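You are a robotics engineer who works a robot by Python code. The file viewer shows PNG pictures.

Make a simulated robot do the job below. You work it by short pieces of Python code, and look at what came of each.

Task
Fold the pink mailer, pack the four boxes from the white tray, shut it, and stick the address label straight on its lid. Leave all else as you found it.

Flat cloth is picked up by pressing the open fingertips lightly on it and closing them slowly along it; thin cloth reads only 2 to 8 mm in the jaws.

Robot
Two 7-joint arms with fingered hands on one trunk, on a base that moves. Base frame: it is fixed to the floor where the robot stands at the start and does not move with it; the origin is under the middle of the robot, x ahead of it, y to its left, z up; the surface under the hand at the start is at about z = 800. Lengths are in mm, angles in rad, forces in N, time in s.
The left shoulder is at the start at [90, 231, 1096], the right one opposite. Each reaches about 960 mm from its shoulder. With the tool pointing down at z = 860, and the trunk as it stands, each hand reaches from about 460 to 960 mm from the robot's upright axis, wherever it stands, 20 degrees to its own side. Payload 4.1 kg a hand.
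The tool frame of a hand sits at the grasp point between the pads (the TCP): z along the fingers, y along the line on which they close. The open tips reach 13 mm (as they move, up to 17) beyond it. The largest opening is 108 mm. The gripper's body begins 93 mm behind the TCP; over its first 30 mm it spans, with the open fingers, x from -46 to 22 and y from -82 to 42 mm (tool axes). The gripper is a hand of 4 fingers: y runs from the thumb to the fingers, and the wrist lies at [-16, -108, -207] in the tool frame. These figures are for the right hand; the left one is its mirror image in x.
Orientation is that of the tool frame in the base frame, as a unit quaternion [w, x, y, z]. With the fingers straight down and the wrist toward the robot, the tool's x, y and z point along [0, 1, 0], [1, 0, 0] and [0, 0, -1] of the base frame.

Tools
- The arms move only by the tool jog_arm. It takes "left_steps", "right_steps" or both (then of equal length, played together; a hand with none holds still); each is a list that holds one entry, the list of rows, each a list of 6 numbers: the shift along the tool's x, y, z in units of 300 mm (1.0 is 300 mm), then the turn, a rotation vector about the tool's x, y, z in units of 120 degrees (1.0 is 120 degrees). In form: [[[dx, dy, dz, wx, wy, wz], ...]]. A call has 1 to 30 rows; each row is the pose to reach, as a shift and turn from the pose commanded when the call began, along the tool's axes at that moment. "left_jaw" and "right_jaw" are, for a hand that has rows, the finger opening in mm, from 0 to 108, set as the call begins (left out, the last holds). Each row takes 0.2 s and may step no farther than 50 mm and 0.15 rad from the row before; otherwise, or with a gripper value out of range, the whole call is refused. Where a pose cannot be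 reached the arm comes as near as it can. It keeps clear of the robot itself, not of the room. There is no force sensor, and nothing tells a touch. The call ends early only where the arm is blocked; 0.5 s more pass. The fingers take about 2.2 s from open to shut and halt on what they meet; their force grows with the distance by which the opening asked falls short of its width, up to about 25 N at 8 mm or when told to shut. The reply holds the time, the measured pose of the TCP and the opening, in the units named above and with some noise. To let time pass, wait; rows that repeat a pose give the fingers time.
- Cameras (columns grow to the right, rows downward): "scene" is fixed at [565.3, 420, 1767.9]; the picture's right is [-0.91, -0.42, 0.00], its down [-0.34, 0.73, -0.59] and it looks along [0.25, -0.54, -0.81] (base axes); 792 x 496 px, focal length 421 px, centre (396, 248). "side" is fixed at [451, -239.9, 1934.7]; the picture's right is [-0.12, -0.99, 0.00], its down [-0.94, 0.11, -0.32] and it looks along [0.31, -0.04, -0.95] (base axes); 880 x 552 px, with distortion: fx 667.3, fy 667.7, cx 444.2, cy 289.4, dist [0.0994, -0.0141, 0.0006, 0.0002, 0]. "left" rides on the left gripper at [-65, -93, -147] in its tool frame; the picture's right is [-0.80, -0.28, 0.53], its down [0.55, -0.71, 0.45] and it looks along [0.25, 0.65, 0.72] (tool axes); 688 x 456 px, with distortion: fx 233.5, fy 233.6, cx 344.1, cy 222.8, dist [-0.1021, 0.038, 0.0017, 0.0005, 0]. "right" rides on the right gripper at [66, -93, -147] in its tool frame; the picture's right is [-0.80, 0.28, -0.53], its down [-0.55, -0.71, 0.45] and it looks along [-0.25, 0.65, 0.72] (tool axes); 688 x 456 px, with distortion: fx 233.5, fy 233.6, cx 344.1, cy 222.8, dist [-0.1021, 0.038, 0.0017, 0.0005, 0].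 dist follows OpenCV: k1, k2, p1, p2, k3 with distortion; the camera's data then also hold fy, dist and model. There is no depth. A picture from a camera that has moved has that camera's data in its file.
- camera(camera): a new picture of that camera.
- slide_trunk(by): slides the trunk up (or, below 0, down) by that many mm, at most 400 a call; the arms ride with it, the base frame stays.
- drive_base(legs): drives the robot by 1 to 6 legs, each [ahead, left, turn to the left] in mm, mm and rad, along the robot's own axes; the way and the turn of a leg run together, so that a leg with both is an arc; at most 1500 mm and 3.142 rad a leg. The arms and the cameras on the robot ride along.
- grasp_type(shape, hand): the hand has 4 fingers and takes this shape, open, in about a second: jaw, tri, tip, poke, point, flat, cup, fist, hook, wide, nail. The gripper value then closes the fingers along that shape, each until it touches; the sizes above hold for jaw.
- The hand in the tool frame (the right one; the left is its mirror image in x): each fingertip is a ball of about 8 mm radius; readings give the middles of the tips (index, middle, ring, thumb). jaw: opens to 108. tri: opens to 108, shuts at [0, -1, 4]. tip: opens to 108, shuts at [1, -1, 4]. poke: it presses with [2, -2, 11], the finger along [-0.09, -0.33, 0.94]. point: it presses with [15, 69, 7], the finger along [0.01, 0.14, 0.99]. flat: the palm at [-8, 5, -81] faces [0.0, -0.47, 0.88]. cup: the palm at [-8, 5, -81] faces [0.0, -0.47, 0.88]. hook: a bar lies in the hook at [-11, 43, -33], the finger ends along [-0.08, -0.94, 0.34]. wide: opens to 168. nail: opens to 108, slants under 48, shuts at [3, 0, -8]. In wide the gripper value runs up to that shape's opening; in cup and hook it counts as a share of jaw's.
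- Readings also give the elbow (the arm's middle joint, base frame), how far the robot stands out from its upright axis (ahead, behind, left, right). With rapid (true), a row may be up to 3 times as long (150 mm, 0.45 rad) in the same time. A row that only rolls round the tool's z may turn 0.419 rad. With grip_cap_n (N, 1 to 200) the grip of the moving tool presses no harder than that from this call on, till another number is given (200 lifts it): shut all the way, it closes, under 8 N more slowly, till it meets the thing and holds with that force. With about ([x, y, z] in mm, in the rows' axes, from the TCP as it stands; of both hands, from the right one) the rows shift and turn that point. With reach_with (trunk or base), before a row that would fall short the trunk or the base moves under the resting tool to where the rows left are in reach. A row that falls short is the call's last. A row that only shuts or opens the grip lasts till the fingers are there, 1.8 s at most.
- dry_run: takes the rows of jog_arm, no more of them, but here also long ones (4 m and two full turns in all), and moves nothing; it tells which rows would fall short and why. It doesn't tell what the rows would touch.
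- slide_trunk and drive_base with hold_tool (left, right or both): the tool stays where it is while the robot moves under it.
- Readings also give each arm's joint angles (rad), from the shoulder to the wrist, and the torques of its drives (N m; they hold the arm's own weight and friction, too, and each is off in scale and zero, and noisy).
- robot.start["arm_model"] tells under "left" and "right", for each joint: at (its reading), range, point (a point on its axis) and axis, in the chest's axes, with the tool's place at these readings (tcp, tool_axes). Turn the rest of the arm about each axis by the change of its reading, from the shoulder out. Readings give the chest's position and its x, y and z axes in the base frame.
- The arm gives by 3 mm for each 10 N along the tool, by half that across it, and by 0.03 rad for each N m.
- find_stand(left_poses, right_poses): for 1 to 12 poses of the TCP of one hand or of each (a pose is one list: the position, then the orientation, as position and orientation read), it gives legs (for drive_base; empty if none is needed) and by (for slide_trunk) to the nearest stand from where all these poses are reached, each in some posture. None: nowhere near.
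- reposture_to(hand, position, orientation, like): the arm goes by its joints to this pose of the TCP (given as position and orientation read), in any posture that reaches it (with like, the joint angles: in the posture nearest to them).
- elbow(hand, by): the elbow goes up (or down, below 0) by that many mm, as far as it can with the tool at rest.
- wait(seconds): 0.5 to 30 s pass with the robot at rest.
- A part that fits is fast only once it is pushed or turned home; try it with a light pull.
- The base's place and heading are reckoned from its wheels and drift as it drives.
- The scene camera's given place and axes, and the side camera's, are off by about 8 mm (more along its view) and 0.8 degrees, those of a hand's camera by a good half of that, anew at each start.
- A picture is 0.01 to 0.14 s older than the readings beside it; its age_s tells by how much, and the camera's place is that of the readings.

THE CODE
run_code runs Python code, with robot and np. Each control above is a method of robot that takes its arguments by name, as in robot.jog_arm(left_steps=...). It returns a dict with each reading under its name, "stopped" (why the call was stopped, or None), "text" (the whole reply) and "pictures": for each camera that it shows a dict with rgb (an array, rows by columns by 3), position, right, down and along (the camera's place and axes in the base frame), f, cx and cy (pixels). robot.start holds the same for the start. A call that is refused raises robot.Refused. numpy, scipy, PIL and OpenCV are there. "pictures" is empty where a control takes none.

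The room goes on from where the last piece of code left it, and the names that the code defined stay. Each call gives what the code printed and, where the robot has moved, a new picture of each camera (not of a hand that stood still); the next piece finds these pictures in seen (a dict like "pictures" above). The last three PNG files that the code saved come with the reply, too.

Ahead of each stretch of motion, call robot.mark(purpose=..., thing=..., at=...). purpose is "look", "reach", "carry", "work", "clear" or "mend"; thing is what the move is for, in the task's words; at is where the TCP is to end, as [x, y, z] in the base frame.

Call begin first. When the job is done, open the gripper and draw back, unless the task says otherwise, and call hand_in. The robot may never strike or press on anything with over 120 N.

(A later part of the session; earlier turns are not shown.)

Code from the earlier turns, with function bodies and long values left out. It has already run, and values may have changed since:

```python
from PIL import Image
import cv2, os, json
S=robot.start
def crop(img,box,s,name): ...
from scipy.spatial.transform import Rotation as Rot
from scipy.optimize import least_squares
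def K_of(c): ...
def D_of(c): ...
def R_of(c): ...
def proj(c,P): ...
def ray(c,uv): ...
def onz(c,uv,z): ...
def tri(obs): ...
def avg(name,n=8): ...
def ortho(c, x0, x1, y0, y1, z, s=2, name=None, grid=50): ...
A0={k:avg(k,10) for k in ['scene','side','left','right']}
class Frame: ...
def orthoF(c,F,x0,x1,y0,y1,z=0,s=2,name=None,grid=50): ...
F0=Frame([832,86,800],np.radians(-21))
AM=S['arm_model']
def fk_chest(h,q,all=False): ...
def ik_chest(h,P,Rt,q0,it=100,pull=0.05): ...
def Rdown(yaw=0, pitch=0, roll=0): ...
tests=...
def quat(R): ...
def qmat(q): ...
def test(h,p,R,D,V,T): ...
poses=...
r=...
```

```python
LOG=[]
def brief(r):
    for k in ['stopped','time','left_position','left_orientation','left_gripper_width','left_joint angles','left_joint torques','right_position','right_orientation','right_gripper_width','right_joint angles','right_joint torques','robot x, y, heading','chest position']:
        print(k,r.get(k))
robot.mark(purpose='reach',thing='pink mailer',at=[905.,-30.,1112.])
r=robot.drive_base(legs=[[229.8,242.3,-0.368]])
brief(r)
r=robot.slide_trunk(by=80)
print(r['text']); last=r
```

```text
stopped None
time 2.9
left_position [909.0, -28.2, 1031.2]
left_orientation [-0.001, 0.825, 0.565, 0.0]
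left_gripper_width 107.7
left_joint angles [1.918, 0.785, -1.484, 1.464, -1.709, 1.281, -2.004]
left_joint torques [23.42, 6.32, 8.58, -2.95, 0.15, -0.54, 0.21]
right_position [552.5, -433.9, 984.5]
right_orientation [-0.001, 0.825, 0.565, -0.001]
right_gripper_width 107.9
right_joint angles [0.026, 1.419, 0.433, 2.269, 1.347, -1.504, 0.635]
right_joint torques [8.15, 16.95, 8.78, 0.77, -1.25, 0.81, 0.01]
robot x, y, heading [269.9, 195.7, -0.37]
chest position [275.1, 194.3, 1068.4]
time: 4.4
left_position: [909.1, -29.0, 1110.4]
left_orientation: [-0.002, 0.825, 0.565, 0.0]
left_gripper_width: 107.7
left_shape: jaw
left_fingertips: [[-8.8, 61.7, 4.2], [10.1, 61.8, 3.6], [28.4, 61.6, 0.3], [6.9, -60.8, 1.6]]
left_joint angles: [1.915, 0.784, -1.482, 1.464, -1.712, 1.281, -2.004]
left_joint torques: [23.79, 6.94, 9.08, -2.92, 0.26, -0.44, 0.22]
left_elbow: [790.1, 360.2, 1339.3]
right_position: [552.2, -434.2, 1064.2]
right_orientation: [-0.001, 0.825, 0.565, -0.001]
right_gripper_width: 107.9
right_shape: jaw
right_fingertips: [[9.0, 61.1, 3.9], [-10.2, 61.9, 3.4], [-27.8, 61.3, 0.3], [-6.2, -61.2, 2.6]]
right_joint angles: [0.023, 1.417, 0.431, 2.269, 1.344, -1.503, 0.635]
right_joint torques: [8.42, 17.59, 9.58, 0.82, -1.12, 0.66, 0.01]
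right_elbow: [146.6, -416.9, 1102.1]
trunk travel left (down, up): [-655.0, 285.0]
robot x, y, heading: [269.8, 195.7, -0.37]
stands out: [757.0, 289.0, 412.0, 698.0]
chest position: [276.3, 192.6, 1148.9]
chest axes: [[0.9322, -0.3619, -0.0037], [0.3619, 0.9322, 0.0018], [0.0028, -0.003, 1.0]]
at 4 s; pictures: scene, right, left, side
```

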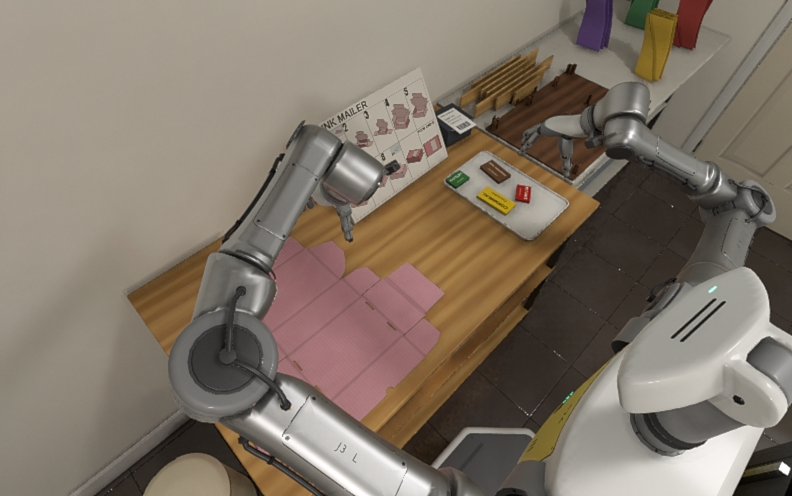

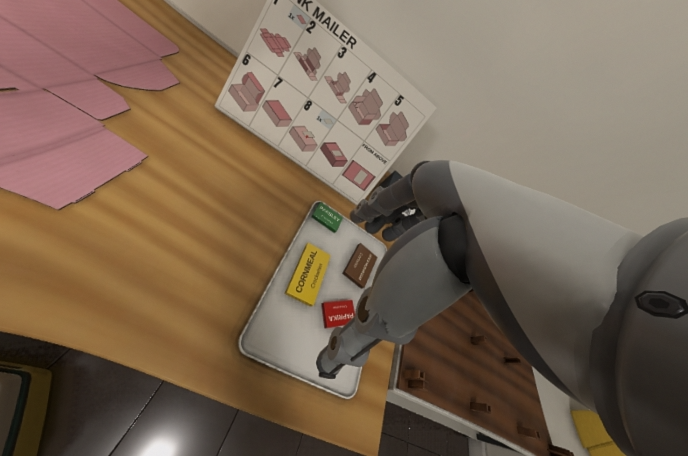

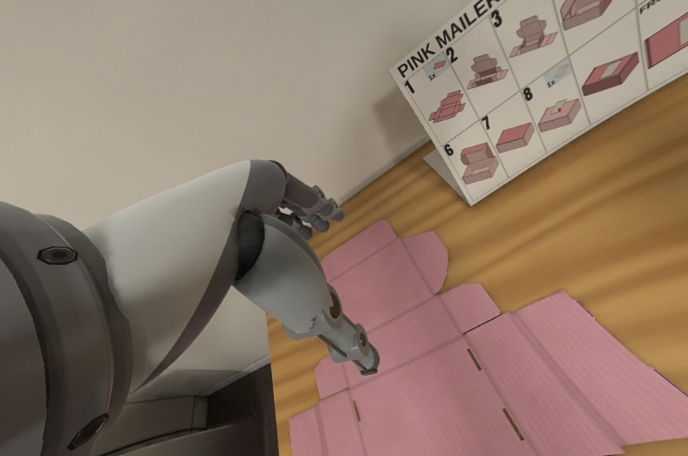

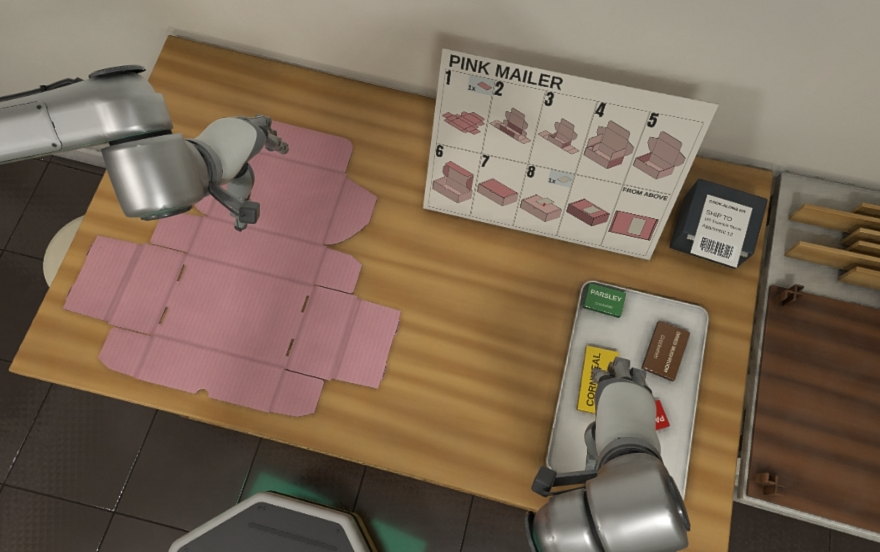

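```python
A1={k:avg(k,10) for k in ['scene','side','left','right']}
def toolpose(r,h): return np.array(r[h+'_position'],float),qmat(r[h+'_orientation'])
VIEWS=[('side',A0['side'],None,0),('side',A1['side'],None,0),('scene',A0['scene'],None,0),('scene',A1['scene'],None,0),
       ('left',A0['left'],toolpose(S,'left'),0),('right',A0['right'],toolpose(S,'right'),0),('left',A1['left'],toolpose(last,'left'),1),('right',A1['right'],toolpose(last,'right'),1)]
# reference ortho from the side camera (both pictures merged)
FE=[(41,116),(-40,116),(41,-114),(-41,-114),(73,283),(-68,283),(70,-282),(-72,-282),(78,-190),(-80,-188),(80,191),(-79,191),(155,-114),(158,114),(275,-179),(275,179),(222,-179),(372,-98),(372,98),(303,-109),(303,108),(-140,-186),(140,-186),(140,187),(-140,187),(-150,1),(-190,320),(274,-268),(274,-691),(78,-119),(-79,-118),(79,120),(-78,120)]
def patch(c,ctr,h,s=2,z=0):
    im=orthoF(c,F0,ctr[0]-h,ctr[0]+h,ctr[1]-h,ctr[1]+h,z,s,None,0).astype(np.float32)
    im=im/(im.mean((0,1))+1)
    return cv2.GaussianBlur(im,(0,0),1.5)
def match(ref,c,p,h=16,srch=24,s=2):
    T=patch(ref,p,h,s); I=patch(c,p,h+srch,s)
    res=cv2.matchTemplate(I,T,cv2.TM_CCOEFF_NORMED); _,mx,_,(j,i)=cv2.minMaxLoc(res)
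    if min(i,j)==0 or i==res.shape[0]-1 or j==res.shape[1]-1: return None,0
    di=0.5*(res[i-1,j]-res[i+1,j])/(res[i-1,j]-2*res[i,j]+res[i+1,j]); dj=0.5*(res[i,j-1]-res[i,j+1])/(res[i,j-1]-2*res[i,j]+res[i,j+1])
    q=np.array([p[0]-((i+di)/s-srch),p[1]-((j+dj)/s-srch)])
    return q,mx
OBS=[]
for fi,p in enumerate(FE):
    ref=A1['side'] if p[0]<100 else A0['side']
    row=[]
    for vi,(n,c,tp,st) in enumerate(VIEWS):
        uv=proj(c,F0.w([p[0],p[1],0])); H,W=c['rgb'].shape[:2]
        if not(8<uv[0]<W-8 and 8<uv[1]<H-8): row.append('      -      '); continue
        q,mx=match(ref,c,p)
        if q is None or mx<0.85: row.append('      x      '); continue
        OBS.append((fi,vi,proj(c,F0.w([q[0],q[1],0])))); row.append('%5.1f,%5.1f  '%tuple(q-p))
    print('%12s'%str(p),''.join(row))
```

```text
(41, 116)   0.4,  0.0    0.1,  0.0   12.9, 13.6   12.6, 13.5        x            -       -5.6, 13.6        -      
  (-40, 116)   0.2,  0.0   -0.0,  0.0   12.1, 13.2        x            x            -            -            -      
  (41, -114)   0.0,  0.1   -0.0, -0.0   13.4, 13.6   13.2, 13.6    0.0,  4.7    4.3,  1.1   -2.8, 12.8        -      
 (-41, -114)  -0.0,  0.0   -0.1, -0.0   13.3, 13.2   13.3, 13.1   -0.3,  4.4    3.9,  0.7   -3.5, 11.9        -      
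   (73, 283)  -0.0, -0.0    0.0,  0.0   11.2, 13.9        x            x            -       -7.2, 13.7        -      
  (-68, 283)   0.1, -0.1   -0.0,  0.0   10.0, 12.9        x            x            -            -            -      
  (70, -282)   0.3,  0.1    0.0, -0.0   16.8, 15.0   14.2, 14.4    0.2,  3.8    5.4,  2.1   -1.7, 12.5    1.6,  8.6  
 (-72, -282)   0.2,  0.1    0.0, -0.0        x       14.0, 13.9   -0.1,  3.4    3.9,  2.0        -        1.6,  8.1  
  (78, -190)   0.1,  0.1    0.0,  0.0        x       13.9, 14.1   -0.1,  4.5    5.0,  1.6   -1.8, 12.9    1.1,  7.8  
 (-80, -188)   0.1,  0.0    0.0, -0.0   13.5, 14.0   13.6, 13.8   -0.3,  3.8    3.7,  1.4        -            -      
   (80, 191)   0.2, -0.0    0.0,  0.0   12.2, 14.0        x            x            -       -6.3, 13.8        -      
  (-79, 191)   0.1,  0.1   -0.0,  0.0   10.8, 12.8        x            x            -            -            -      
 (155, -114)   0.0,  0.0    0.1,  0.1   13.6, 15.0   13.5, 14.8   -0.1,  4.6    5.4,  0.2   -2.5, 14.2    0.5,  6.7  
  (158, 114)   0.0, -0.0    0.1,  0.0   12.7, 14.3        x            x            -            x            -      
 (275, -179)   0.0, -0.0   -0.1,  0.0   14.6, 14.4   14.5, 14.4   -0.2,  4.5    5.5,  1.6   -2.0, 14.5   -0.5,  7.9  
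  (275, 179)   0.0, -0.0        x       13.2, 14.8        x            x            -            x            -      
 (222, -179)   0.1,  0.0   -0.2, -0.0   13.9, 14.5   13.7, 14.5    0.3,  4.5    4.9,  1.6   -2.7, 14.5    0.6,  7.7  
  (372, -98)  -0.0, -0.0   -0.1, -0.0   15.5, 14.9        x       -0.7,  4.7    7.6,  2.0   -2.9, 15.4   -1.7,  7.2  
   (372, 98)   0.0,  0.0        x       15.0, 15.2        x       -1.3,  5.6        -            x            -      
 (303, -109)  -0.0,  0.0   -0.1,  0.0   14.6, 15.0   14.6, 15.1   -0.6,  4.5    6.5,  1.6   -2.6, 15.9   -0.8,  6.9  
  (303, 108)  -0.0, -0.0        x       13.5, 15.3        x       -1.6,  5.4        -            x            -      
(-140, -186)   0.0,  0.0   -0.0, -0.0   13.3, 13.5   13.3, 13.3   -0.7,  3.5        x            -            -      
 (140, -186)   0.0, -0.0   -0.1, -0.1   13.9, 14.1   13.7, 13.9   -0.5,  4.1    6.1,  2.3   -2.1, 13.3    0.6,  8.1  
  (140, 187)   0.0,  0.0        x       11.9, 14.0        x            x            -       -6.0, 14.2        -      
 (-140, 187)       x       -0.0,  0.0   11.0, 12.5        x       -2.6,  9.1        -            -            -      
   (-150, 1)       x       -0.0,  0.0   12.0, 12.0   12.0, 11.7        x            -            -            -      
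 (-190, 320)   0.1,  0.0    0.0, -0.0        -            -       -1.4,  3.1        -            -            -      
 (274, -268)   0.0,  0.0   -0.1,  0.0   14.0, 10.6   14.0,  9.2   -0.2,  1.4    8.6,  7.0   -0.7, 11.2    1.8, 11.4  
 (274, -691)   0.0, -0.0   -0.1, -0.1   16.6, 11.5   16.5, 11.3        -            x            -        5.1, 12.6  
  (78, -119)   0.1,  0.0   -0.0,  0.0   13.3, 14.0   13.2, 14.1   -0.2,  4.3    4.4,  0.4   -2.6, 13.1    0.5,  6.4  
 (-79, -118)   0.1, -0.1   -0.0, -0.0   13.2, 13.8   13.2, 13.8   -0.6,  3.7    3.8,  0.7        -            -      
   (79, 120)   0.2,  0.0   -0.0, -0.0   12.1, 13.6   11.7, 13.1        x            -       -5.4, 13.9        -      
  (-78, 120)   0.1, -0.1    0.0,  0.0   11.4, 13.1        x            x            -            -            -
at 4 s; pictures: none, as the robot has not moved
```

```python
def adj(c,d):
    # d: shift (camera axes, mm) and turn (camera axes, deg)
    R=R_of(c); c2=dict(c); c2['position']=c['position']+np.asarray(d[:3])@R
    R2=Rot.from_rotvec(np.radians(d[3:6])).as_matrix().T@R
    c2['right'],c2['down'],c2['along']=R2; return c2
PIV=np.array([270.,195,0])
def shiftcam(c,o):
    Rz=Rot.from_euler('z',o[2],degrees=True).as_matrix(); c2=dict(c)
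    c2['position']=Rz@(c['position']-PIV)+PIV+[o[0],o[1],0]
    for k in ['right','down','along']: c2[k]=Rz@c[k]
    return c2
NAMES=['side','scene','left','right']
def unpack(x): return {n:x[6*i:6*i+6] for i,n in enumerate(NAMES)},x[24:27],x[27],x[28:].reshape(-1,2)
OB=[o for o in OBS if o[0] not in (26,27,28) or False]
def camv(v,C,o):
    n,c,tp,st=v; c=adj(c,C[n]); return shiftcam(c,o) if st==0 else c
def resid(x):
    C,o,z,pts=unpack(x); cams=[camv(v,C,o) for v in VIEWS]; r=[]
    for fi,vi,uv in OB: r+=list((proj(cams[vi],[pts[fi,0],pts[fi,1],z])-uv)/0.35)
    for n in NAMES:
        sp,sa=((np.array([6,6,10]),0.6) if n in('side','scene') else (np.array([3,3,4]),0.35))
        r+=list(C[n][:3]/sp)+list(C[n][3:]/sa)
    r+=[o[0]/8,o[1]/8,o[2]/0.6,(z-802)/5]
    r+=list(((pts-P_init)/100).ravel())
    return np.array(r)
P_init=F0.w(np.c_[FE,np.zeros(len(FE))])[:,:2]
sol=least_squares(resid,np.r_[np.zeros(27),802,P_init.ravel()],loss='soft_l1')
C,o,zt,pts=unpack(sol.x); print(C,o,zt, np.sqrt(np.mean(sol.fun**2)))
cov=np.linalg.inv(sol.jac.T@sol.jac); print(np.sqrt(np.diag(cov))[:32])
def tipsw(r,h):
    p,R=toolpose(r,h); return np.array(r[h+'_fingertips'])@R.T+p
def show(c,box,s,name,pts=[],lines=[],balls=[],ret=False):
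    im=Image.fromarray(c['rgb']).crop(box); im=np.array(im.resize((int(im.width*s),int(im.height*s)),Image.BICUBIC))
    f=lambda uv:(np.asarray(uv)-box[:2]+0.5)*s-0.5
    for p in pts:
        q=f(proj(c,p)); cv2.drawMarker(im,tuple(np.int32(np.round(q))),(0,255,0),cv2.MARKER_CROSS,9,1)
    for L in lines:
        L=np.asarray(L,float); Q=np.concatenate([np.linspace(L[i],L[i+1],8) for i in range(len(L)-1)]); uv=proj(c,Q)
        if (np.abs(uv)<2500).all(): cv2.polylines(im,[np.int32(np.round(f(uv)*16))],False,(0,255,255),1,cv2.LINE_AA,4)
    for b in balls:
        d=b-c['position']; d/=np.linalg.norm(d); e1=np.cross(d,[0.1,0.2,1]); e1/=np.linalg.norm(e1); e2=np.cross(d,e1)
        t=np.linspace(0,2*np.pi,24)[:,None]; uv=proj(c,b+8*(np.cos(t)*e1+np.sin(t)*e2))
        if (np.abs(uv)<2500).all(): cv2.polylines(im,[np.int32(np.round(f(uv)*16))],False,(255,255,0),1,cv2.LINE_AA,4)
    if name: Image.fromarray(im).save(name)
    if ret: return im
def hcat(ims,name):
    H=max(i.shape[0] for i in ims); Image.fromarray(np.hstack([np.pad(i,((0,H-i.shape[0]),(0,4),(0,0))) for i in ims])).save(name)
cl=camv(VIEWS[6],C,o); cr=camv(VIEWS[7],C,o); cs=camv(VIEWS[1],C,o); cc=camv(VIEWS[3],C,o)
hcat([show(cl,(260,160,400,390),5,None,balls=tipsw(last,'left'),ret=True),show(cr,(290,160,430,390),5,None,balls=tipsw(last,'right'),ret=True)],'c1.png')
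hcat([show(cs,(230,100,310,180),6,None,balls=tipsw(last,'left'),ret=True),show(cs,(590,340,670,420),6,None,balls=tipsw(last,'right'),ret=True)],'c2.png')
hcat([show(cc,(310,180,390,260),7,None,balls=tipsw(last,'left'),ret=True),show(cc,(510,110,590,190),7,None,balls=tipsw(last,'right'),ret=True)],'c3.png')
```

```text
{'side': array([-3.53, -4.03,  5.69, -0.24, -0.01, -0.05]), 'scene': array([ 4.  , -1.79,  4.35, -0.08,  0.86, -0.06]), 'left': array([ 1.35,  0.1 , -0.9 ,  0.22,  0.08,  0.01]), 'right': array([-1.07, -0.64,  1.06,  0.27, -0.63,  0.16])} [1.76 5.26 0.38] 806.3347815538012 0.3555537490840734
[3.58 3.95 4.32 0.17 0.18 0.22 4.56 3.62 4.8  0.16 0.22 0.2  2.48 2.17 2.62 0.15 0.17 0.17 2.36 2.48 2.83 0.16 0.16 0.19 1.21 1.36 0.07 2.95 2.87 3.14 2.84
 3.14]
at 4 s; pictures: c1.png, c2.png, c3.png
```

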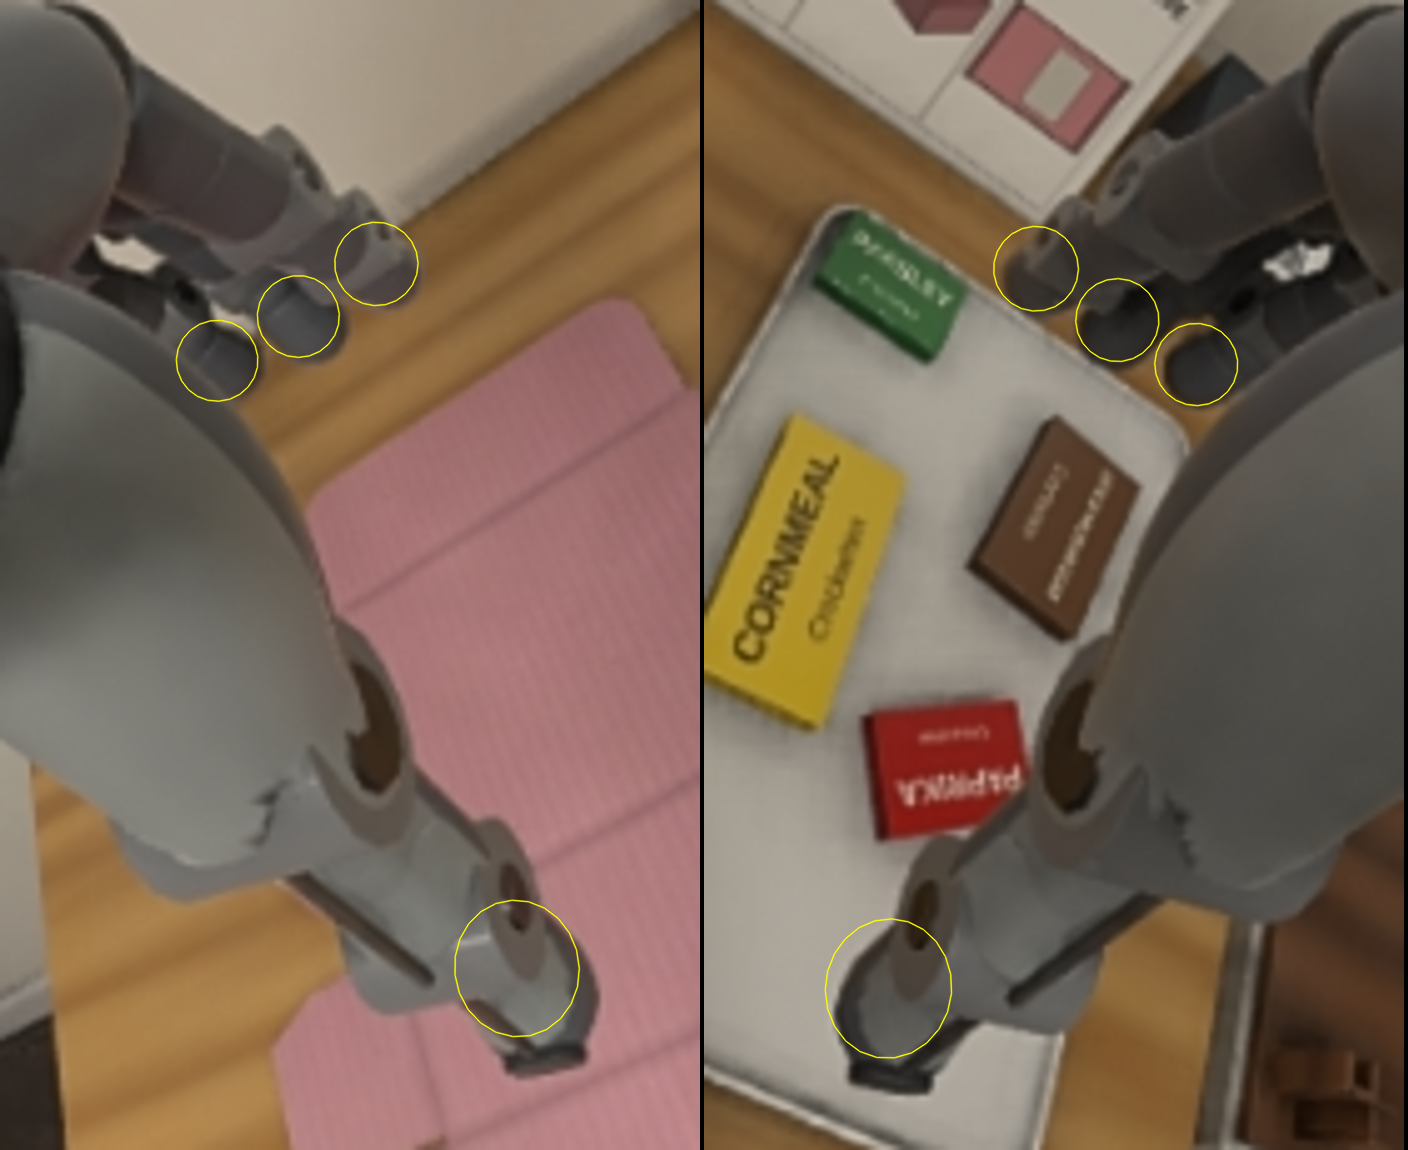

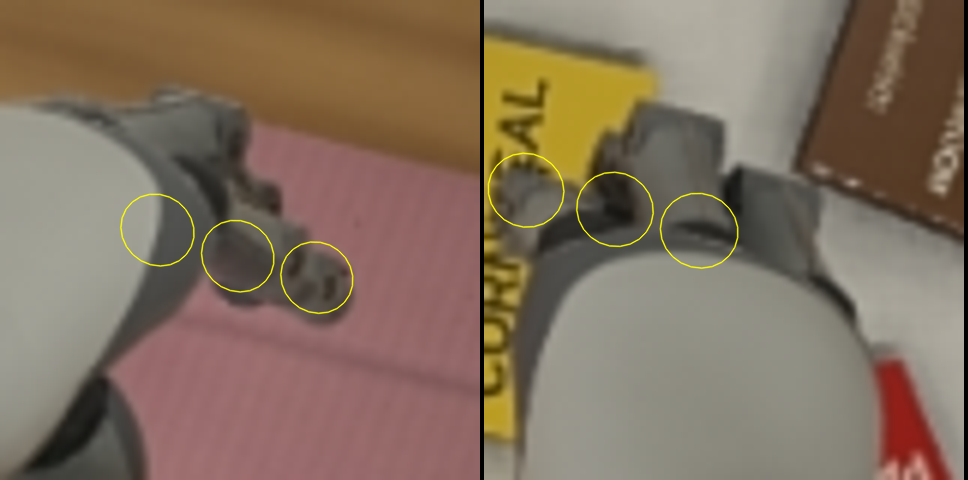

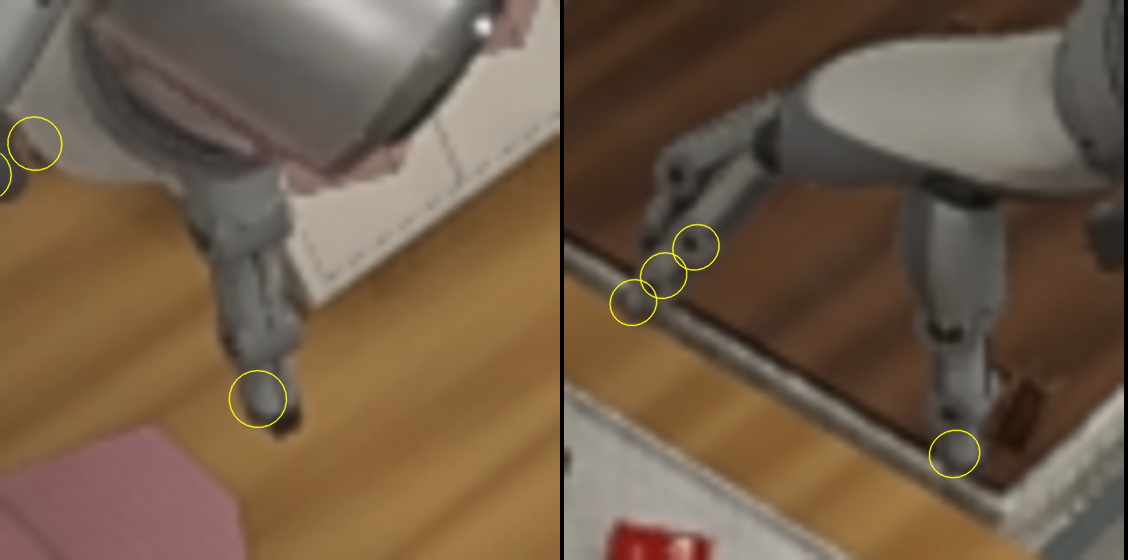

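```python
def fitframe(pts,z):
    ok=sorted({o_[0] for o_ in OB}); P=pts
    cen=P[[0,1,2,3]].mean(0)
    d=(P[4]+P[5])/2-(P[6]+P[7])/2
    th=np.arctan2(d[1],d[0])-np.pi/2
    return Frame([cen[0],cen[1],z],th)
F=fitframe(pts,803.0); print(F.o,np.degrees(F.th))
for i in range(len(FE)): print(FE[i],F.l([*pts[i],803])[:2],end='; ')
CAL={k:v.copy() for k,v in C.items()}; OFF=o.copy()
def fix(name,c):
    c=adj(c,CAL[name]); return shiftcam(c,OFF) if name in('side','scene') else c
def pic(name,n=4): return fix(name,avg(name,n))
def chest(r): return np.array(r['chest position']),np.array(r['chest axes']).T
def ik(h,p,R,q0=None,r=None):
    r=r or last; cp,cR=chest(r)
    return ik_chest(h,cR.T@(F.w(p)-cp),cR.T@F.R@R,r[h+'_joint angles'] if q0 is None else q0)
def fk(h,q,r=None):
    r=r or last; cp,cR=chest(r); p,R,P,A=fk_chest(h,q,True)
    return F.l(cR@p+cp),F.R.T@cR@R,F.l(P@cR.T+cp)
print()
for h in['left','right']: print(fk(h,last[h+'_joint angles'])[0],F.l(last[h+'_position']))
qL,e,er=ik('left',[5,60,110],Rdown(-90),[1.05,0.7,-1.1,1.9,1.45,-1.0,-0.3]); print(qL,e,er)
q0=np.array(last['left_joint angles'])
for t in np.linspace(0,1,9):
    p,R,P=fk('left',q0+(qL-q0)*t); print(round(t,2),p,R[:,2],P[5],P[3])
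```

```text
[832.29  96.   803.  ] -20.89983124611027
(41, 116) [ 39.76 113.87]; (-40, 116) [-40.43 113.6 ]; (41, -114) [  40.96 -113.49]; (-41, -114) [ -40.28 -113.98]; (73, 283) [ 70.1  278.89]; (-68, 283) [-69.36 278.52]; (70, -282) [  70.53 -279.65]; (-72, -282) [ -69.78 -280.34]; (78, -190) [  78.09 -188.51]; (-80, -188) [ -78.31 -187.29]; (80, 191) [ 77.66 188.09]; (-79, 191) [-79.62 187.59]; (155, -114) [ 153.81 -113.09]; (158, 114) [155.12 112.33]; (275, -179) [ 272.19 -176.86]; (275, 179) [270.13 176.87]; (222, -179) [ 219.85 -177.09]; (372, -98) [367.59 -96.34]; (372, 98) [366.45  97.32]; (303, -109) [ 299.62 -107.43]; (303, 108) [298.09 107.03]; (-140, -186) [-137.69 -185.73]; (140, -186) [ 139.01 -184.39]; (140, 187) [136.8  184.22]; (-140, 187) [-140.01  183.62]; (-150, 1) [-148.8    -1.05]; (-190, 320) [-186.14  310.89]; (274, -268) [ 276.83 -277.92]; (274, -691) [ 276.09 -700.92]; (78, -119) [  77.67 -118.54]; (-79, -118) [ -77.81 -118.  ]; (79, 120) [ 76.96 117.84]; (-78, 120) [-78.14 117.41]; 
[113.36 -88.18 310.3 ] [116.35 -89.38 307.4 ]
[ -74.67 -594.61  264.45] [ -72.52 -595.23  261.2 ]
[ 0.99  1.1  -0.87  2.02  1.78 -1.13 -0.55] 0.000566327241693163 1.7764607995105346e-06
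0.0 [113.36 -88.18 310.3 ] [ 0.  0. -1.] [  5.1  -71.48 517.15] [-133.46  229.6   534.93]
0.12 [  31.84 -189.29  327.22] [-0.33 -0.55 -0.77] [ -4.01 -53.01 514.11] [-127.48  254.99  500.28]
0.25 [  -0.38 -238.93  419.04] [-0.42 -0.89 -0.18] [ -1.39 -24.99 513.97] [-126.71  280.21  465.86]
0.38 [  43.45 -221.14  512.98] [-0.13 -0.9   0.41] [ 11.16  10.63 507.93] [-131.04  305.04  432.32]
0.5 [ 136.69 -151.87  537.44] [ 0.41 -0.65  0.63] [ 28.41  50.14 490.01] [-140.22  329.22  400.32]
0.62 [217.85 -66.88 465.63] [ 0.87 -0.33  0.35] [ 43.49  89.09 458.3 ] [-153.93  352.52  370.46]
0.75 [229.38   0.89 328.03] [ 0.97 -0.1  -0.24] [ 49.9  123.36 415.04] [-171.73  374.74  343.28]
0.88 [150.43  39.32 189.6 ] [ 0.61 -0.02 -0.79] [ 43.04 150.1  365.6 ] [-193.13  395.68  319.28]
1.0 [  4.99  59.99 110.  ] [ 0. -0. -1.] [ 21.08 168.22 316.9 ] [-217.55  415.16  298.85]
at 4 s; pictures: none, as the robot has not moved
```

```python
def mark(purpose,thing,p): robot.mark(purpose=purpose,thing=thing,at=[float(x) for x in F.w(p)])
mark('reach','pink mailer',[5,60,110])
try:
    r=robot.reposture_to(hand='left',position=[float(x) for x in F.w([5,60,110])],orientation=quat(F.R@Rdown(-90)),like=[float(x) for x in qL])
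    last=r; brief(r)
    r=robot.grasp_type(shape='nail',hand='right'); last=r; print(r['right_fingertips'],r['right_gripper_width'])
except robot.Refused as e: print('refused',e)
```

```text
stopped None
time 9.4
left_position [859.3, 150.4, 913.0]
left_orientation [-0.001, 0.984, -0.18, 0.0]
left_gripper_width 107.7
left_joint angles [0.977, 1.093, -0.85, 2.032, 1.77, -1.148, -0.534]
left_joint torques [18.64, 10.56, 9.75, 2.87, -0.47, 0.61, 0.22]
right_position [553.6, -434.5, 1064.9]
right_orientation [-0.001, 0.825, 0.565, -0.001]
right_gripper_width 107.9
right_joint angles [0.024, 1.417, 0.433, 2.267, 1.346, -1.503, 0.632]
right_joint torques [8.16, 17.21, 9.44, 0.78, -1.21, 0.76, 0.01]
robot x, y, heading [269.8, 195.7, -0.37]
chest position [275.6, 194.9, 1148.7]
[[0.9, 61.6, 2.3], [-10.3, -3.4, -45.8], [-28.1, -7.1, -57.0], [-6.2, -61.2, 2.6]] 99.9
at 10 s; pictures: scene, right, left, side
```

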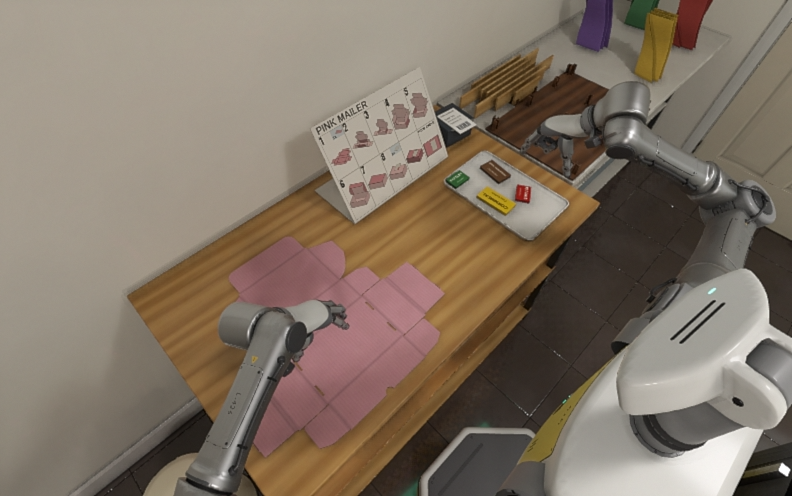

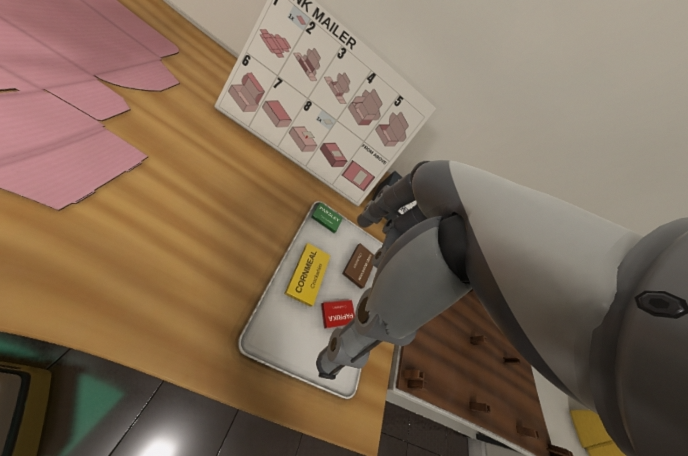

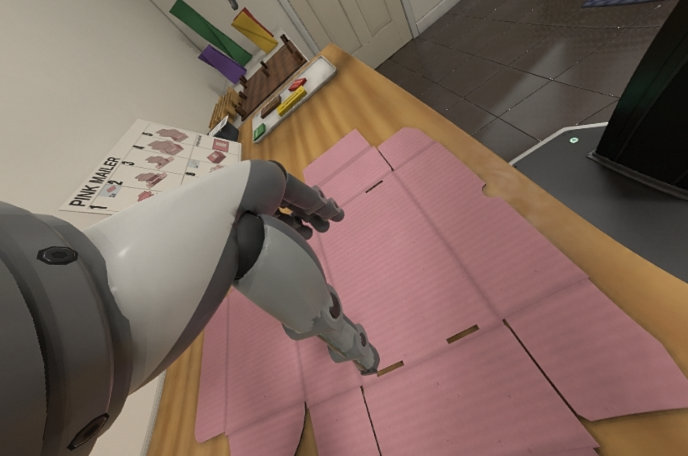

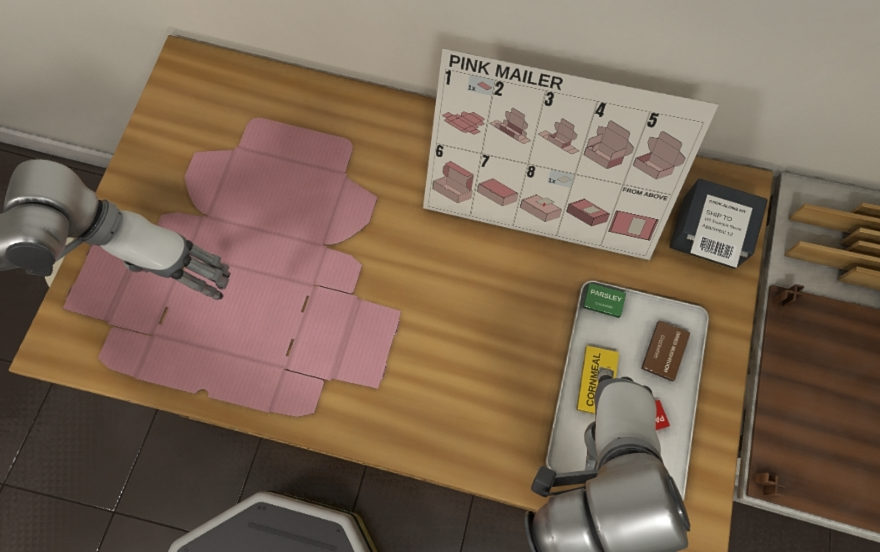

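```python
from scipy.spatial.transform import Slerp
from scipy.ndimage import gaussian_filter1d
CMD={}
def meas(h,r=None):
    r=r or last; return F.l(r[h+'_position']),F.R.T@qmat(r[h+'_orientation'])
def sync(h,r=None):
    r=r or last; CMD[h]=toolpose(r,h)
def cmd(h): return F.l(CMD[h][0]),F.R.T@CMD[h][1]
def dense(h,wps,v,w,rnd):
    p0,R0=cmd(h); P=[p0]; Rs=[R0]; sp=[]
    for wp in wps:
        P.append(np.array(wp[0],float)); Rs.append(Rs[-1] if len(wp)<2 or wp[1] is None else wp[1]); sp.append(wp[2] if len(wp)>2 else v)
    T=[0]
    for i in range(1,len(P)):
        T.append(T[-1]+max(np.linalg.norm(P[i]-P[i-1])/sp[i-1],np.linalg.norm(Rot.from_matrix(Rs[i]@Rs[i-1].T).as_rotvec())/w,1e-3))
    return np.array(T),np.array(P),Rot.from_matrix(np.array(Rs))
def sample(T,P,Rs,n,rnd):
    # n rows; corners rounded, start and end eased, by a box filter rnd rows wide
    m=20; L=int(round(rnd*m)); N=n*m-L
    t=np.r_[np.zeros(L),np.linspace(0,T[-1],N+1),np.full(L,T[-1])]
    p=np.stack([np.interp(t,T,P[:,k]) for k in range(3)],1); q=Slerp(T,Rs)(np.clip(t,0,T[-1])).as_quat()
    for i in range(1,len(q)):
        if q[i]@q[i-1]<0: q[i]*=-1
    k=np.ones(L+1)/(L+1)
    p=np.stack([np.convolve(p[:,j],k,'valid') for j in range(3)],1); q=np.stack([np.convolve(q[:,j],k,'valid') for j in range(4)],1)
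    idx=np.arange(1,n+1)*m
    return [(p[i],Rot.from_quat(q[i]).as_matrix()) for i in idx]
def torows(h,poses):
    p0,R0=cmd(h)
    return [[float(x) for x in np.r_[R0.T@(p-p0)/300,Rot.from_matrix(R0.T@R).as_rotvec()/np.radians(120)]] for p,R in poses]
def plan(left=None,right=None,v=38,w=0.13,rnd=1.5,nmin=1,hold=0):
    W={h:dense(h,x,v,w,rnd) for h,x in(('left',left),('right',right)) if x is not None}
    n=max(nmin,int(np.ceil(max(d[0][-1] for d in W.values())+rnd)))
    out={h:sample(*d,n,rnd) for h,d in W.items()}
    for h in out: out[h]+= [out[h][-1]]*hold
    return out
def dry(pl):
    n=len(next(iter(pl.values()))); st=max(1,int(np.ceil(n/30)))
    r=robot.dry_run(**{h+'_steps':[torows(h,ps[::-1][::st][::-1])] for h,ps in pl.items()}); print('rows',n,r['text']); return r
def play(pl,lj=None,rj=None,quiet=False,**kw):
    global last
    n=len(next(iter(pl.values()))); ch=int(np.ceil(n/30)); sz=int(np.ceil(n/ch))
    for a in range(0,n,sz):
        args=dict(kw)
        for h,ps in pl.items(): args[h+'_steps']=[torows(h,ps[a:a+sz])]
        if a==0:
            if lj is not None: args['left_jaw']=lj
            if rj is not None: args['right_jaw']=rj
        r=robot.jog_arm(**args); last=r; LOG.append(r)
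        for h,ps in pl.items():
            p,R=ps[a:a+sz][-1]; CMD[h]=(F.w(p),F.R@R)
        if r['stopped']:
            print('STOPPED',r['stopped'],r['text'][:600]); break
    if not quiet: state()
    return r
def state(r=None):
    r=r or last
    for h in['left','right']:
        p,R=meas(h,r); pc,Rc=cmd(h)
        print(h,'at',p,'off',p-pc,'rot',np.degrees(Rot.from_matrix(R@Rc.T).as_rotvec()),'w',r[h+'_gripper_width'],'\n   q',np.array(r[h+'_joint angles']),'tq',np.array(r[h+'_joint torques']),'\n   tips',r[h+'_fingertips'])
sync('left');sync('right')
CMD['left']=(F.w([5,60,110]),F.R@Rdown(-90))
pl=plan(left=[([5,55,35],Rdown(-90))],right=[([-120,-330,190],Rdown(0)),([-142,-90,75],Rdown(0)),([-142,-65,40],Rdown(0),20)])
dry(pl)
```

```text
rows 19 right hand would fall short: row 5, 6, 7, 8, 9, 10, 11, 12, 13, 14, 15, 16, 17, 18, 19 (row 5: joint 1, 4 at its end (1 is at the shoulder); short by 19.0 mm and 0.0 rad; another posture of the arm reaches the last pose; with reach_with the robot looks for a place from which the rows are in reach)
left fingertips at the last pose, as now bent (base frame): [[826.0, 92.0, 834.0], [844.0, 84.0, 834.0], [861.0, 78.0, 838.0], [885.0, 200.0, 836.0]]
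right fingertips at the last pose, as now bent (base frame): [[731.0, 66.0, 842.0], [667.0, 80.0, 896.0], [658.0, 65.0, 904.0], [614.0, 103.0, 843.0]]
at 12 s; pictures: scene, side
```

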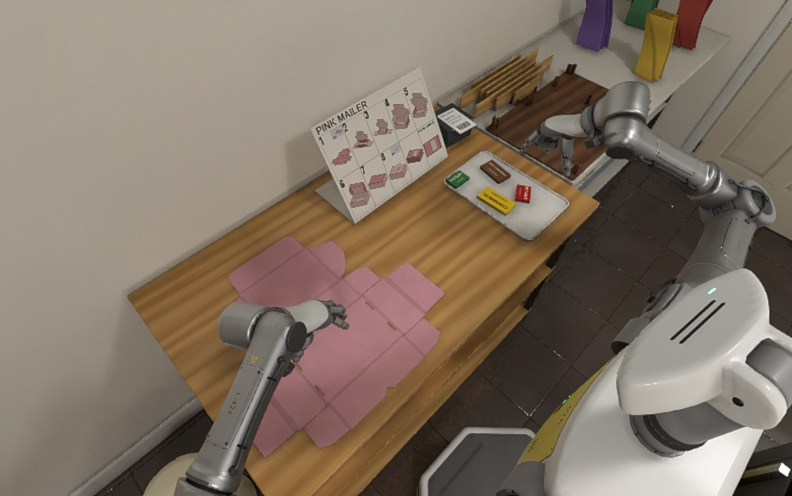

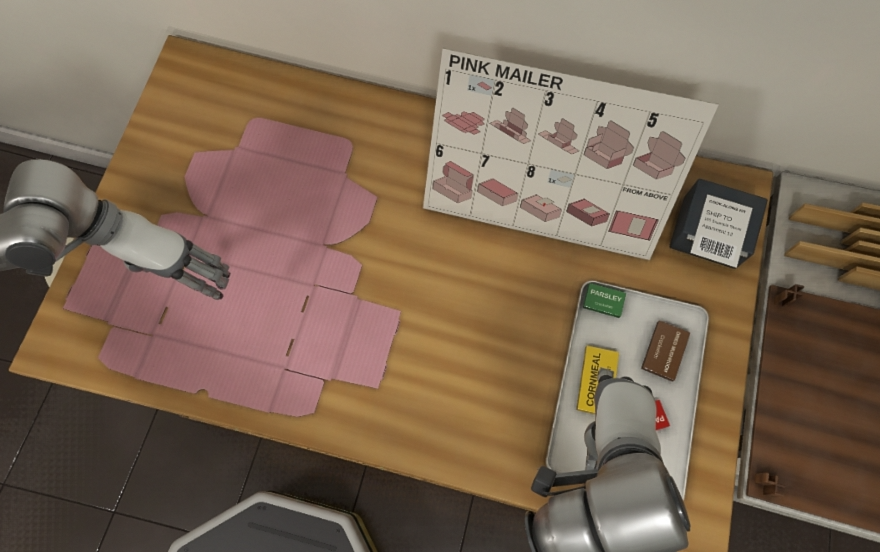

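```python
pl=plan(left=[([5,55,35],Rdown(-90))],right=[([-10,-470,210],Rdown(10)),([-30,-260,130],Rdown(10)),([-130,-100,70],Rdown(0)),([-142,-65,40],Rdown(0),20)],rnd=3)
r=dry(pl)
if 'short' not in r['text']:
    mark('reach','pink mailer, front wall',[-142,-65,40])
    play(pl,lj=70,rj=40)
```

```text
rows 21 every row is in reach
left fingertips at the last pose, as now bent (base frame): [[826.0, 92.0, 834.0], [844.0, 84.0, 834.0], [861.0, 78.0, 838.0], [885.0, 200.0, 836.0]]
right fingertips at the last pose, as now bent (base frame): [[731.0, 66.0, 842.0], [667.0, 80.0, 896.0], [658.0, 65.0, 904.0], [614.0, 103.0, 843.0]]
left at [ 5.31 55.65 36.8 ] off [0.31 0.65 1.8 ] rot [0.   0.   0.03] w 72.4 
   q [ 0.88  1.03 -0.92  2.    1.65 -1.07 -0.58] tq [19.35  9.6   9.2   3.93 -0.56  0.45  0.3 ] 
   tips [[-8.0, 43.0, 4.3], [9.4, 42.5, 4.2], [26.9, 43.1, 0.2], [5.4, -43.5, 2.8]]
right at [-143.84  -63.38   42.2 ] off [-1.84  1.62  2.2 ] rot [ 0.12 -0.22  0.28] w 40.0 
   q [ 1.24  0.41 -1.61  2.42  0.57 -1.95  2.17] tq [16.99  2.25  8.05  4.77 -1.45 -0.31  0.01] 
   tips [[0.7, 28.2, -8.3], [-10.7, -4.8, -51.5], [-26.9, -7.1, -59.8], [-1.1, -28.4, -9.4]]
at 20 s; pictures: scene, right, left, side
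```

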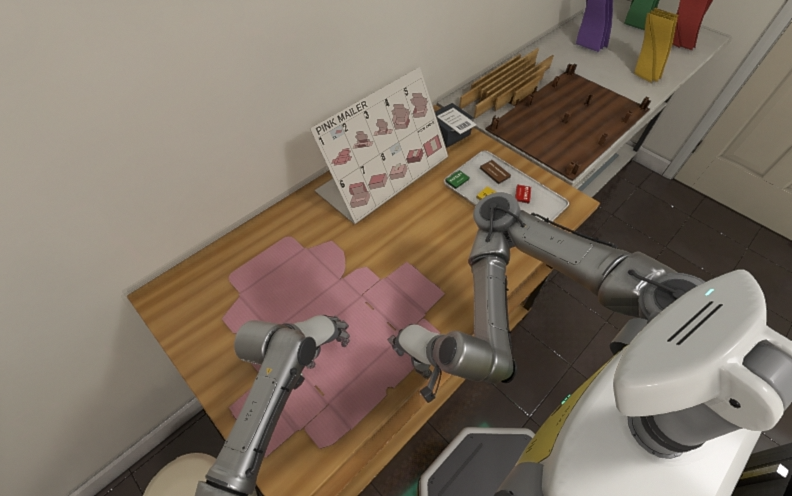

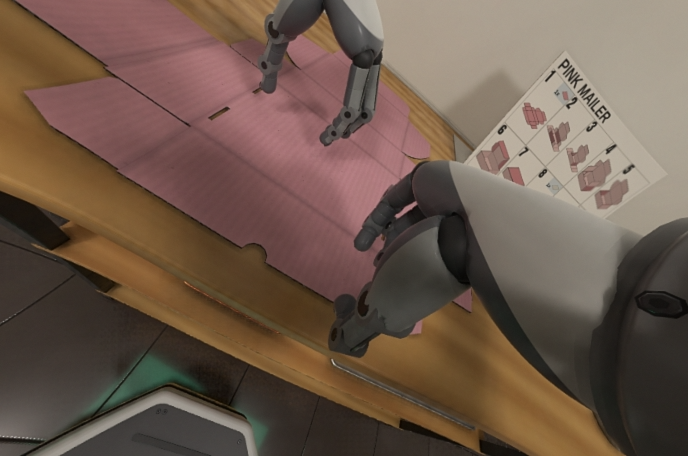

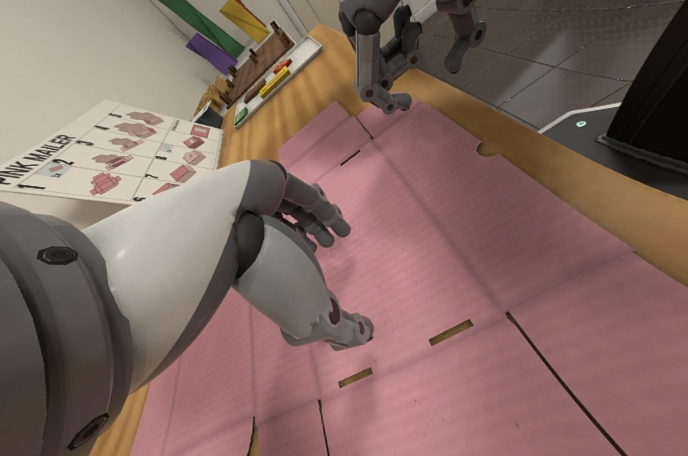

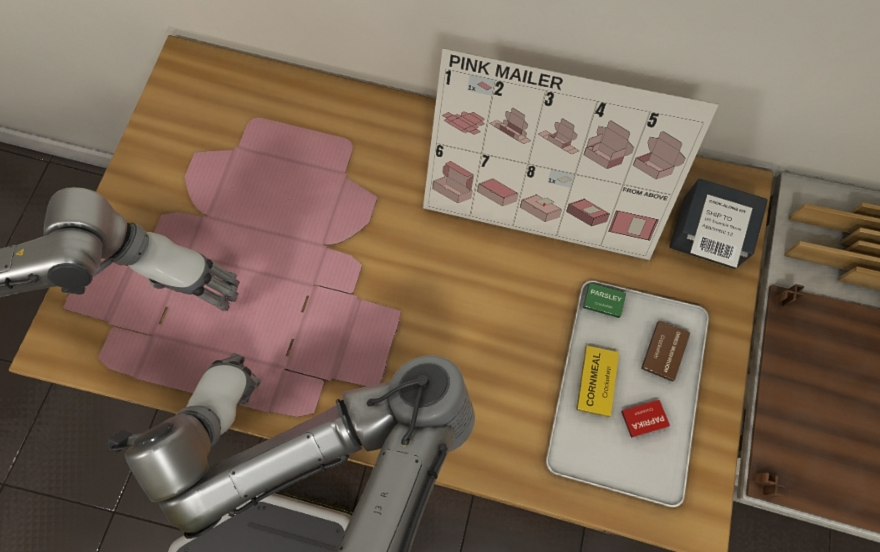

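```python
A2={k:avg(k,8) for k in ['scene','side','left','right']}
print(A2['right']['position'],seen['right']['position'])
VIEWS+= [('left',A2['left'],None,1),('right',A2['right'],None,1),('side',A2['side'],None,0)]
# match against corrected cameras, plane at z=803
def patch2(c,ctr,h,s=2,z=0):
    im=orthoF(c,F,ctr[0]-h,ctr[0]+h,ctr[1]-h,ctr[1]+h,z,s,None,0).astype(np.float32)
    return cv2.GaussianBlur(im/(im.mean((0,1))+1),(0,0),1.5)
def match2(ref,c,p,h=16,srch=10,s=2,z=0):
    T=patch2(ref,p,h,s,z); I=patch2(c,p,h+srch,s,z)
    res=cv2.matchTemplate(I,T,cv2.TM_CCOEFF_NORMED); _,mx,_,(j,i)=cv2.minMaxLoc(res)
    if min(i,j)==0 or i==res.shape[0]-1 or j==res.shape[1]-1: return None,0
    di=0.5*(res[i-1,j]-res[i+1,j])/(res[i-1,j]-2*res[i,j]+res[i+1,j]); dj=0.5*(res[i,j-1]-res[i,j+1])/(res[i,j-1]-2*res[i,j]+res[i,j+1])
    return np.array([p[0]-((i+di)/s-srch),p[1]-((j+dj)/s-srch)]),mx
for fi,p0 in enumerate(FE):
    if fi in(26,27,28): continue
    rv=1 if p0[0]<100 else 0
    ref=fix('side',VIEWS[rv][1]); p=F.l(onz(ref,proj(VIEWS[rv][1],F0.w([*p0,0])),806))[0,:2]
    row=''
    for vi in (8,9):
        c=fix(VIEWS[vi][0],VIEWS[vi][1]); uv=proj(c,F.w([*p,3])); H,W=c['rgb'].shape[:2]
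        if not(8<uv[0]<W-8 and 8<uv[1]<H-8): row+='     -     '; continue
        q,mx=match2(ref,c,p,z=3)
        if q is None or mx<0.8: row+='     x     '; continue
        OB.append((fi,vi,proj(c,F.w([*q,3])))); row+='%5.1f,%5.1f'%tuple(q-p)
    print(p0,row)
sol=least_squares(resid,sol.x,loss='soft_l1')
C,o,zt,pts=unpack(sol.x); print(C,o,zt, np.sqrt(np.mean(sol.fun**2)))
cov=np.linalg.inv(sol.jac.T@sol.jac); print(np.sqrt(np.diag(cov))[:32])
cl=camv(VIEWS[8],C,o); cr=camv(VIEWS[9],C,o)
B=np.r_[tipsw(last,'left'),tipsw(last,'right')]
show(cl,(330,0,510,170),7,'c1.png',balls=B)
hcat([show(cr,(245,0,395,160),5,None,balls=B,ret=True),show(cr,(310,190,430,370),5,None,balls=B,ret=True)],'c2.png')
```

```text
[610.6 181.2 991.7] [610.6 181.2 991.7]
(41, 116)  -2.2,  8.8     x     
(-40, 116)  -0.9,  8.5 -2.2,  2.2
(41, -114)      x          x     
(-41, -114)      x          x     
(73, 283)      -          -     
(-68, 283)      -          -     
(70, -282)      x          x     
(-72, -282)      x      -2.4,  4.6
(78, -190)      x          x     
(-80, -188)      x          x     
(80, 191)      -      -1.8,  2.1
(-79, 191)      -      -1.6,  2.7
(155, -114)      x      -5.6,  4.1
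(158, 114)  -4.0,  9.7 -3.7,  2.5
(275, -179)      x      -9.5,  4.4
(275, 179)      -          x     
(222, -179)      x      -7.1,  6.4
(372, -98)      x          x     
(372, 98)      -          x     
(303, -109)      x      -8.5,  4.0
(303, 108)      x      -5.2,  2.0
(-140, -186)      x          x     
(140, -186)      x          x     
(140, 187)      -          x     
(-140, 187)      -          x     
(-150, 1)   0.8,  8.8 -1.2,  2.2
(78, -119)      x          x     
(-79, -118)      x          x     
(79, 120)      x          x     
(-78, 120)      x          x     
{'side': array([-3.17, -6.94,  3.5 , -0.21, -0.14, -0.08]), 'scene': array([-1.17, -1.77, -1.08, -0.18,  0.82, -0.12]), 'left': array([-2.06, -0.96,  2.62,  0.09,  0.11,  0.  ]), 'right': array([-1.92, -2.04,  3.24,  0.33, -0.56,  0.06])} [0.74 3.3  0.4 ] 802.4124668800333 0.45417193921292837
[2.73 3.32 2.9  0.15 0.14 0.09 3.17 3.14 2.39 0.15 0.17 0.09 1.48 1.23 1.84 0.07 0.11 0.08 1.44 1.24 1.86 0.07 0.06 0.04 0.46 0.71 0.06 2.49 0.39 0.52 0.41
 0.51]
at 20 s; pictures: c1.png, c2.png
```

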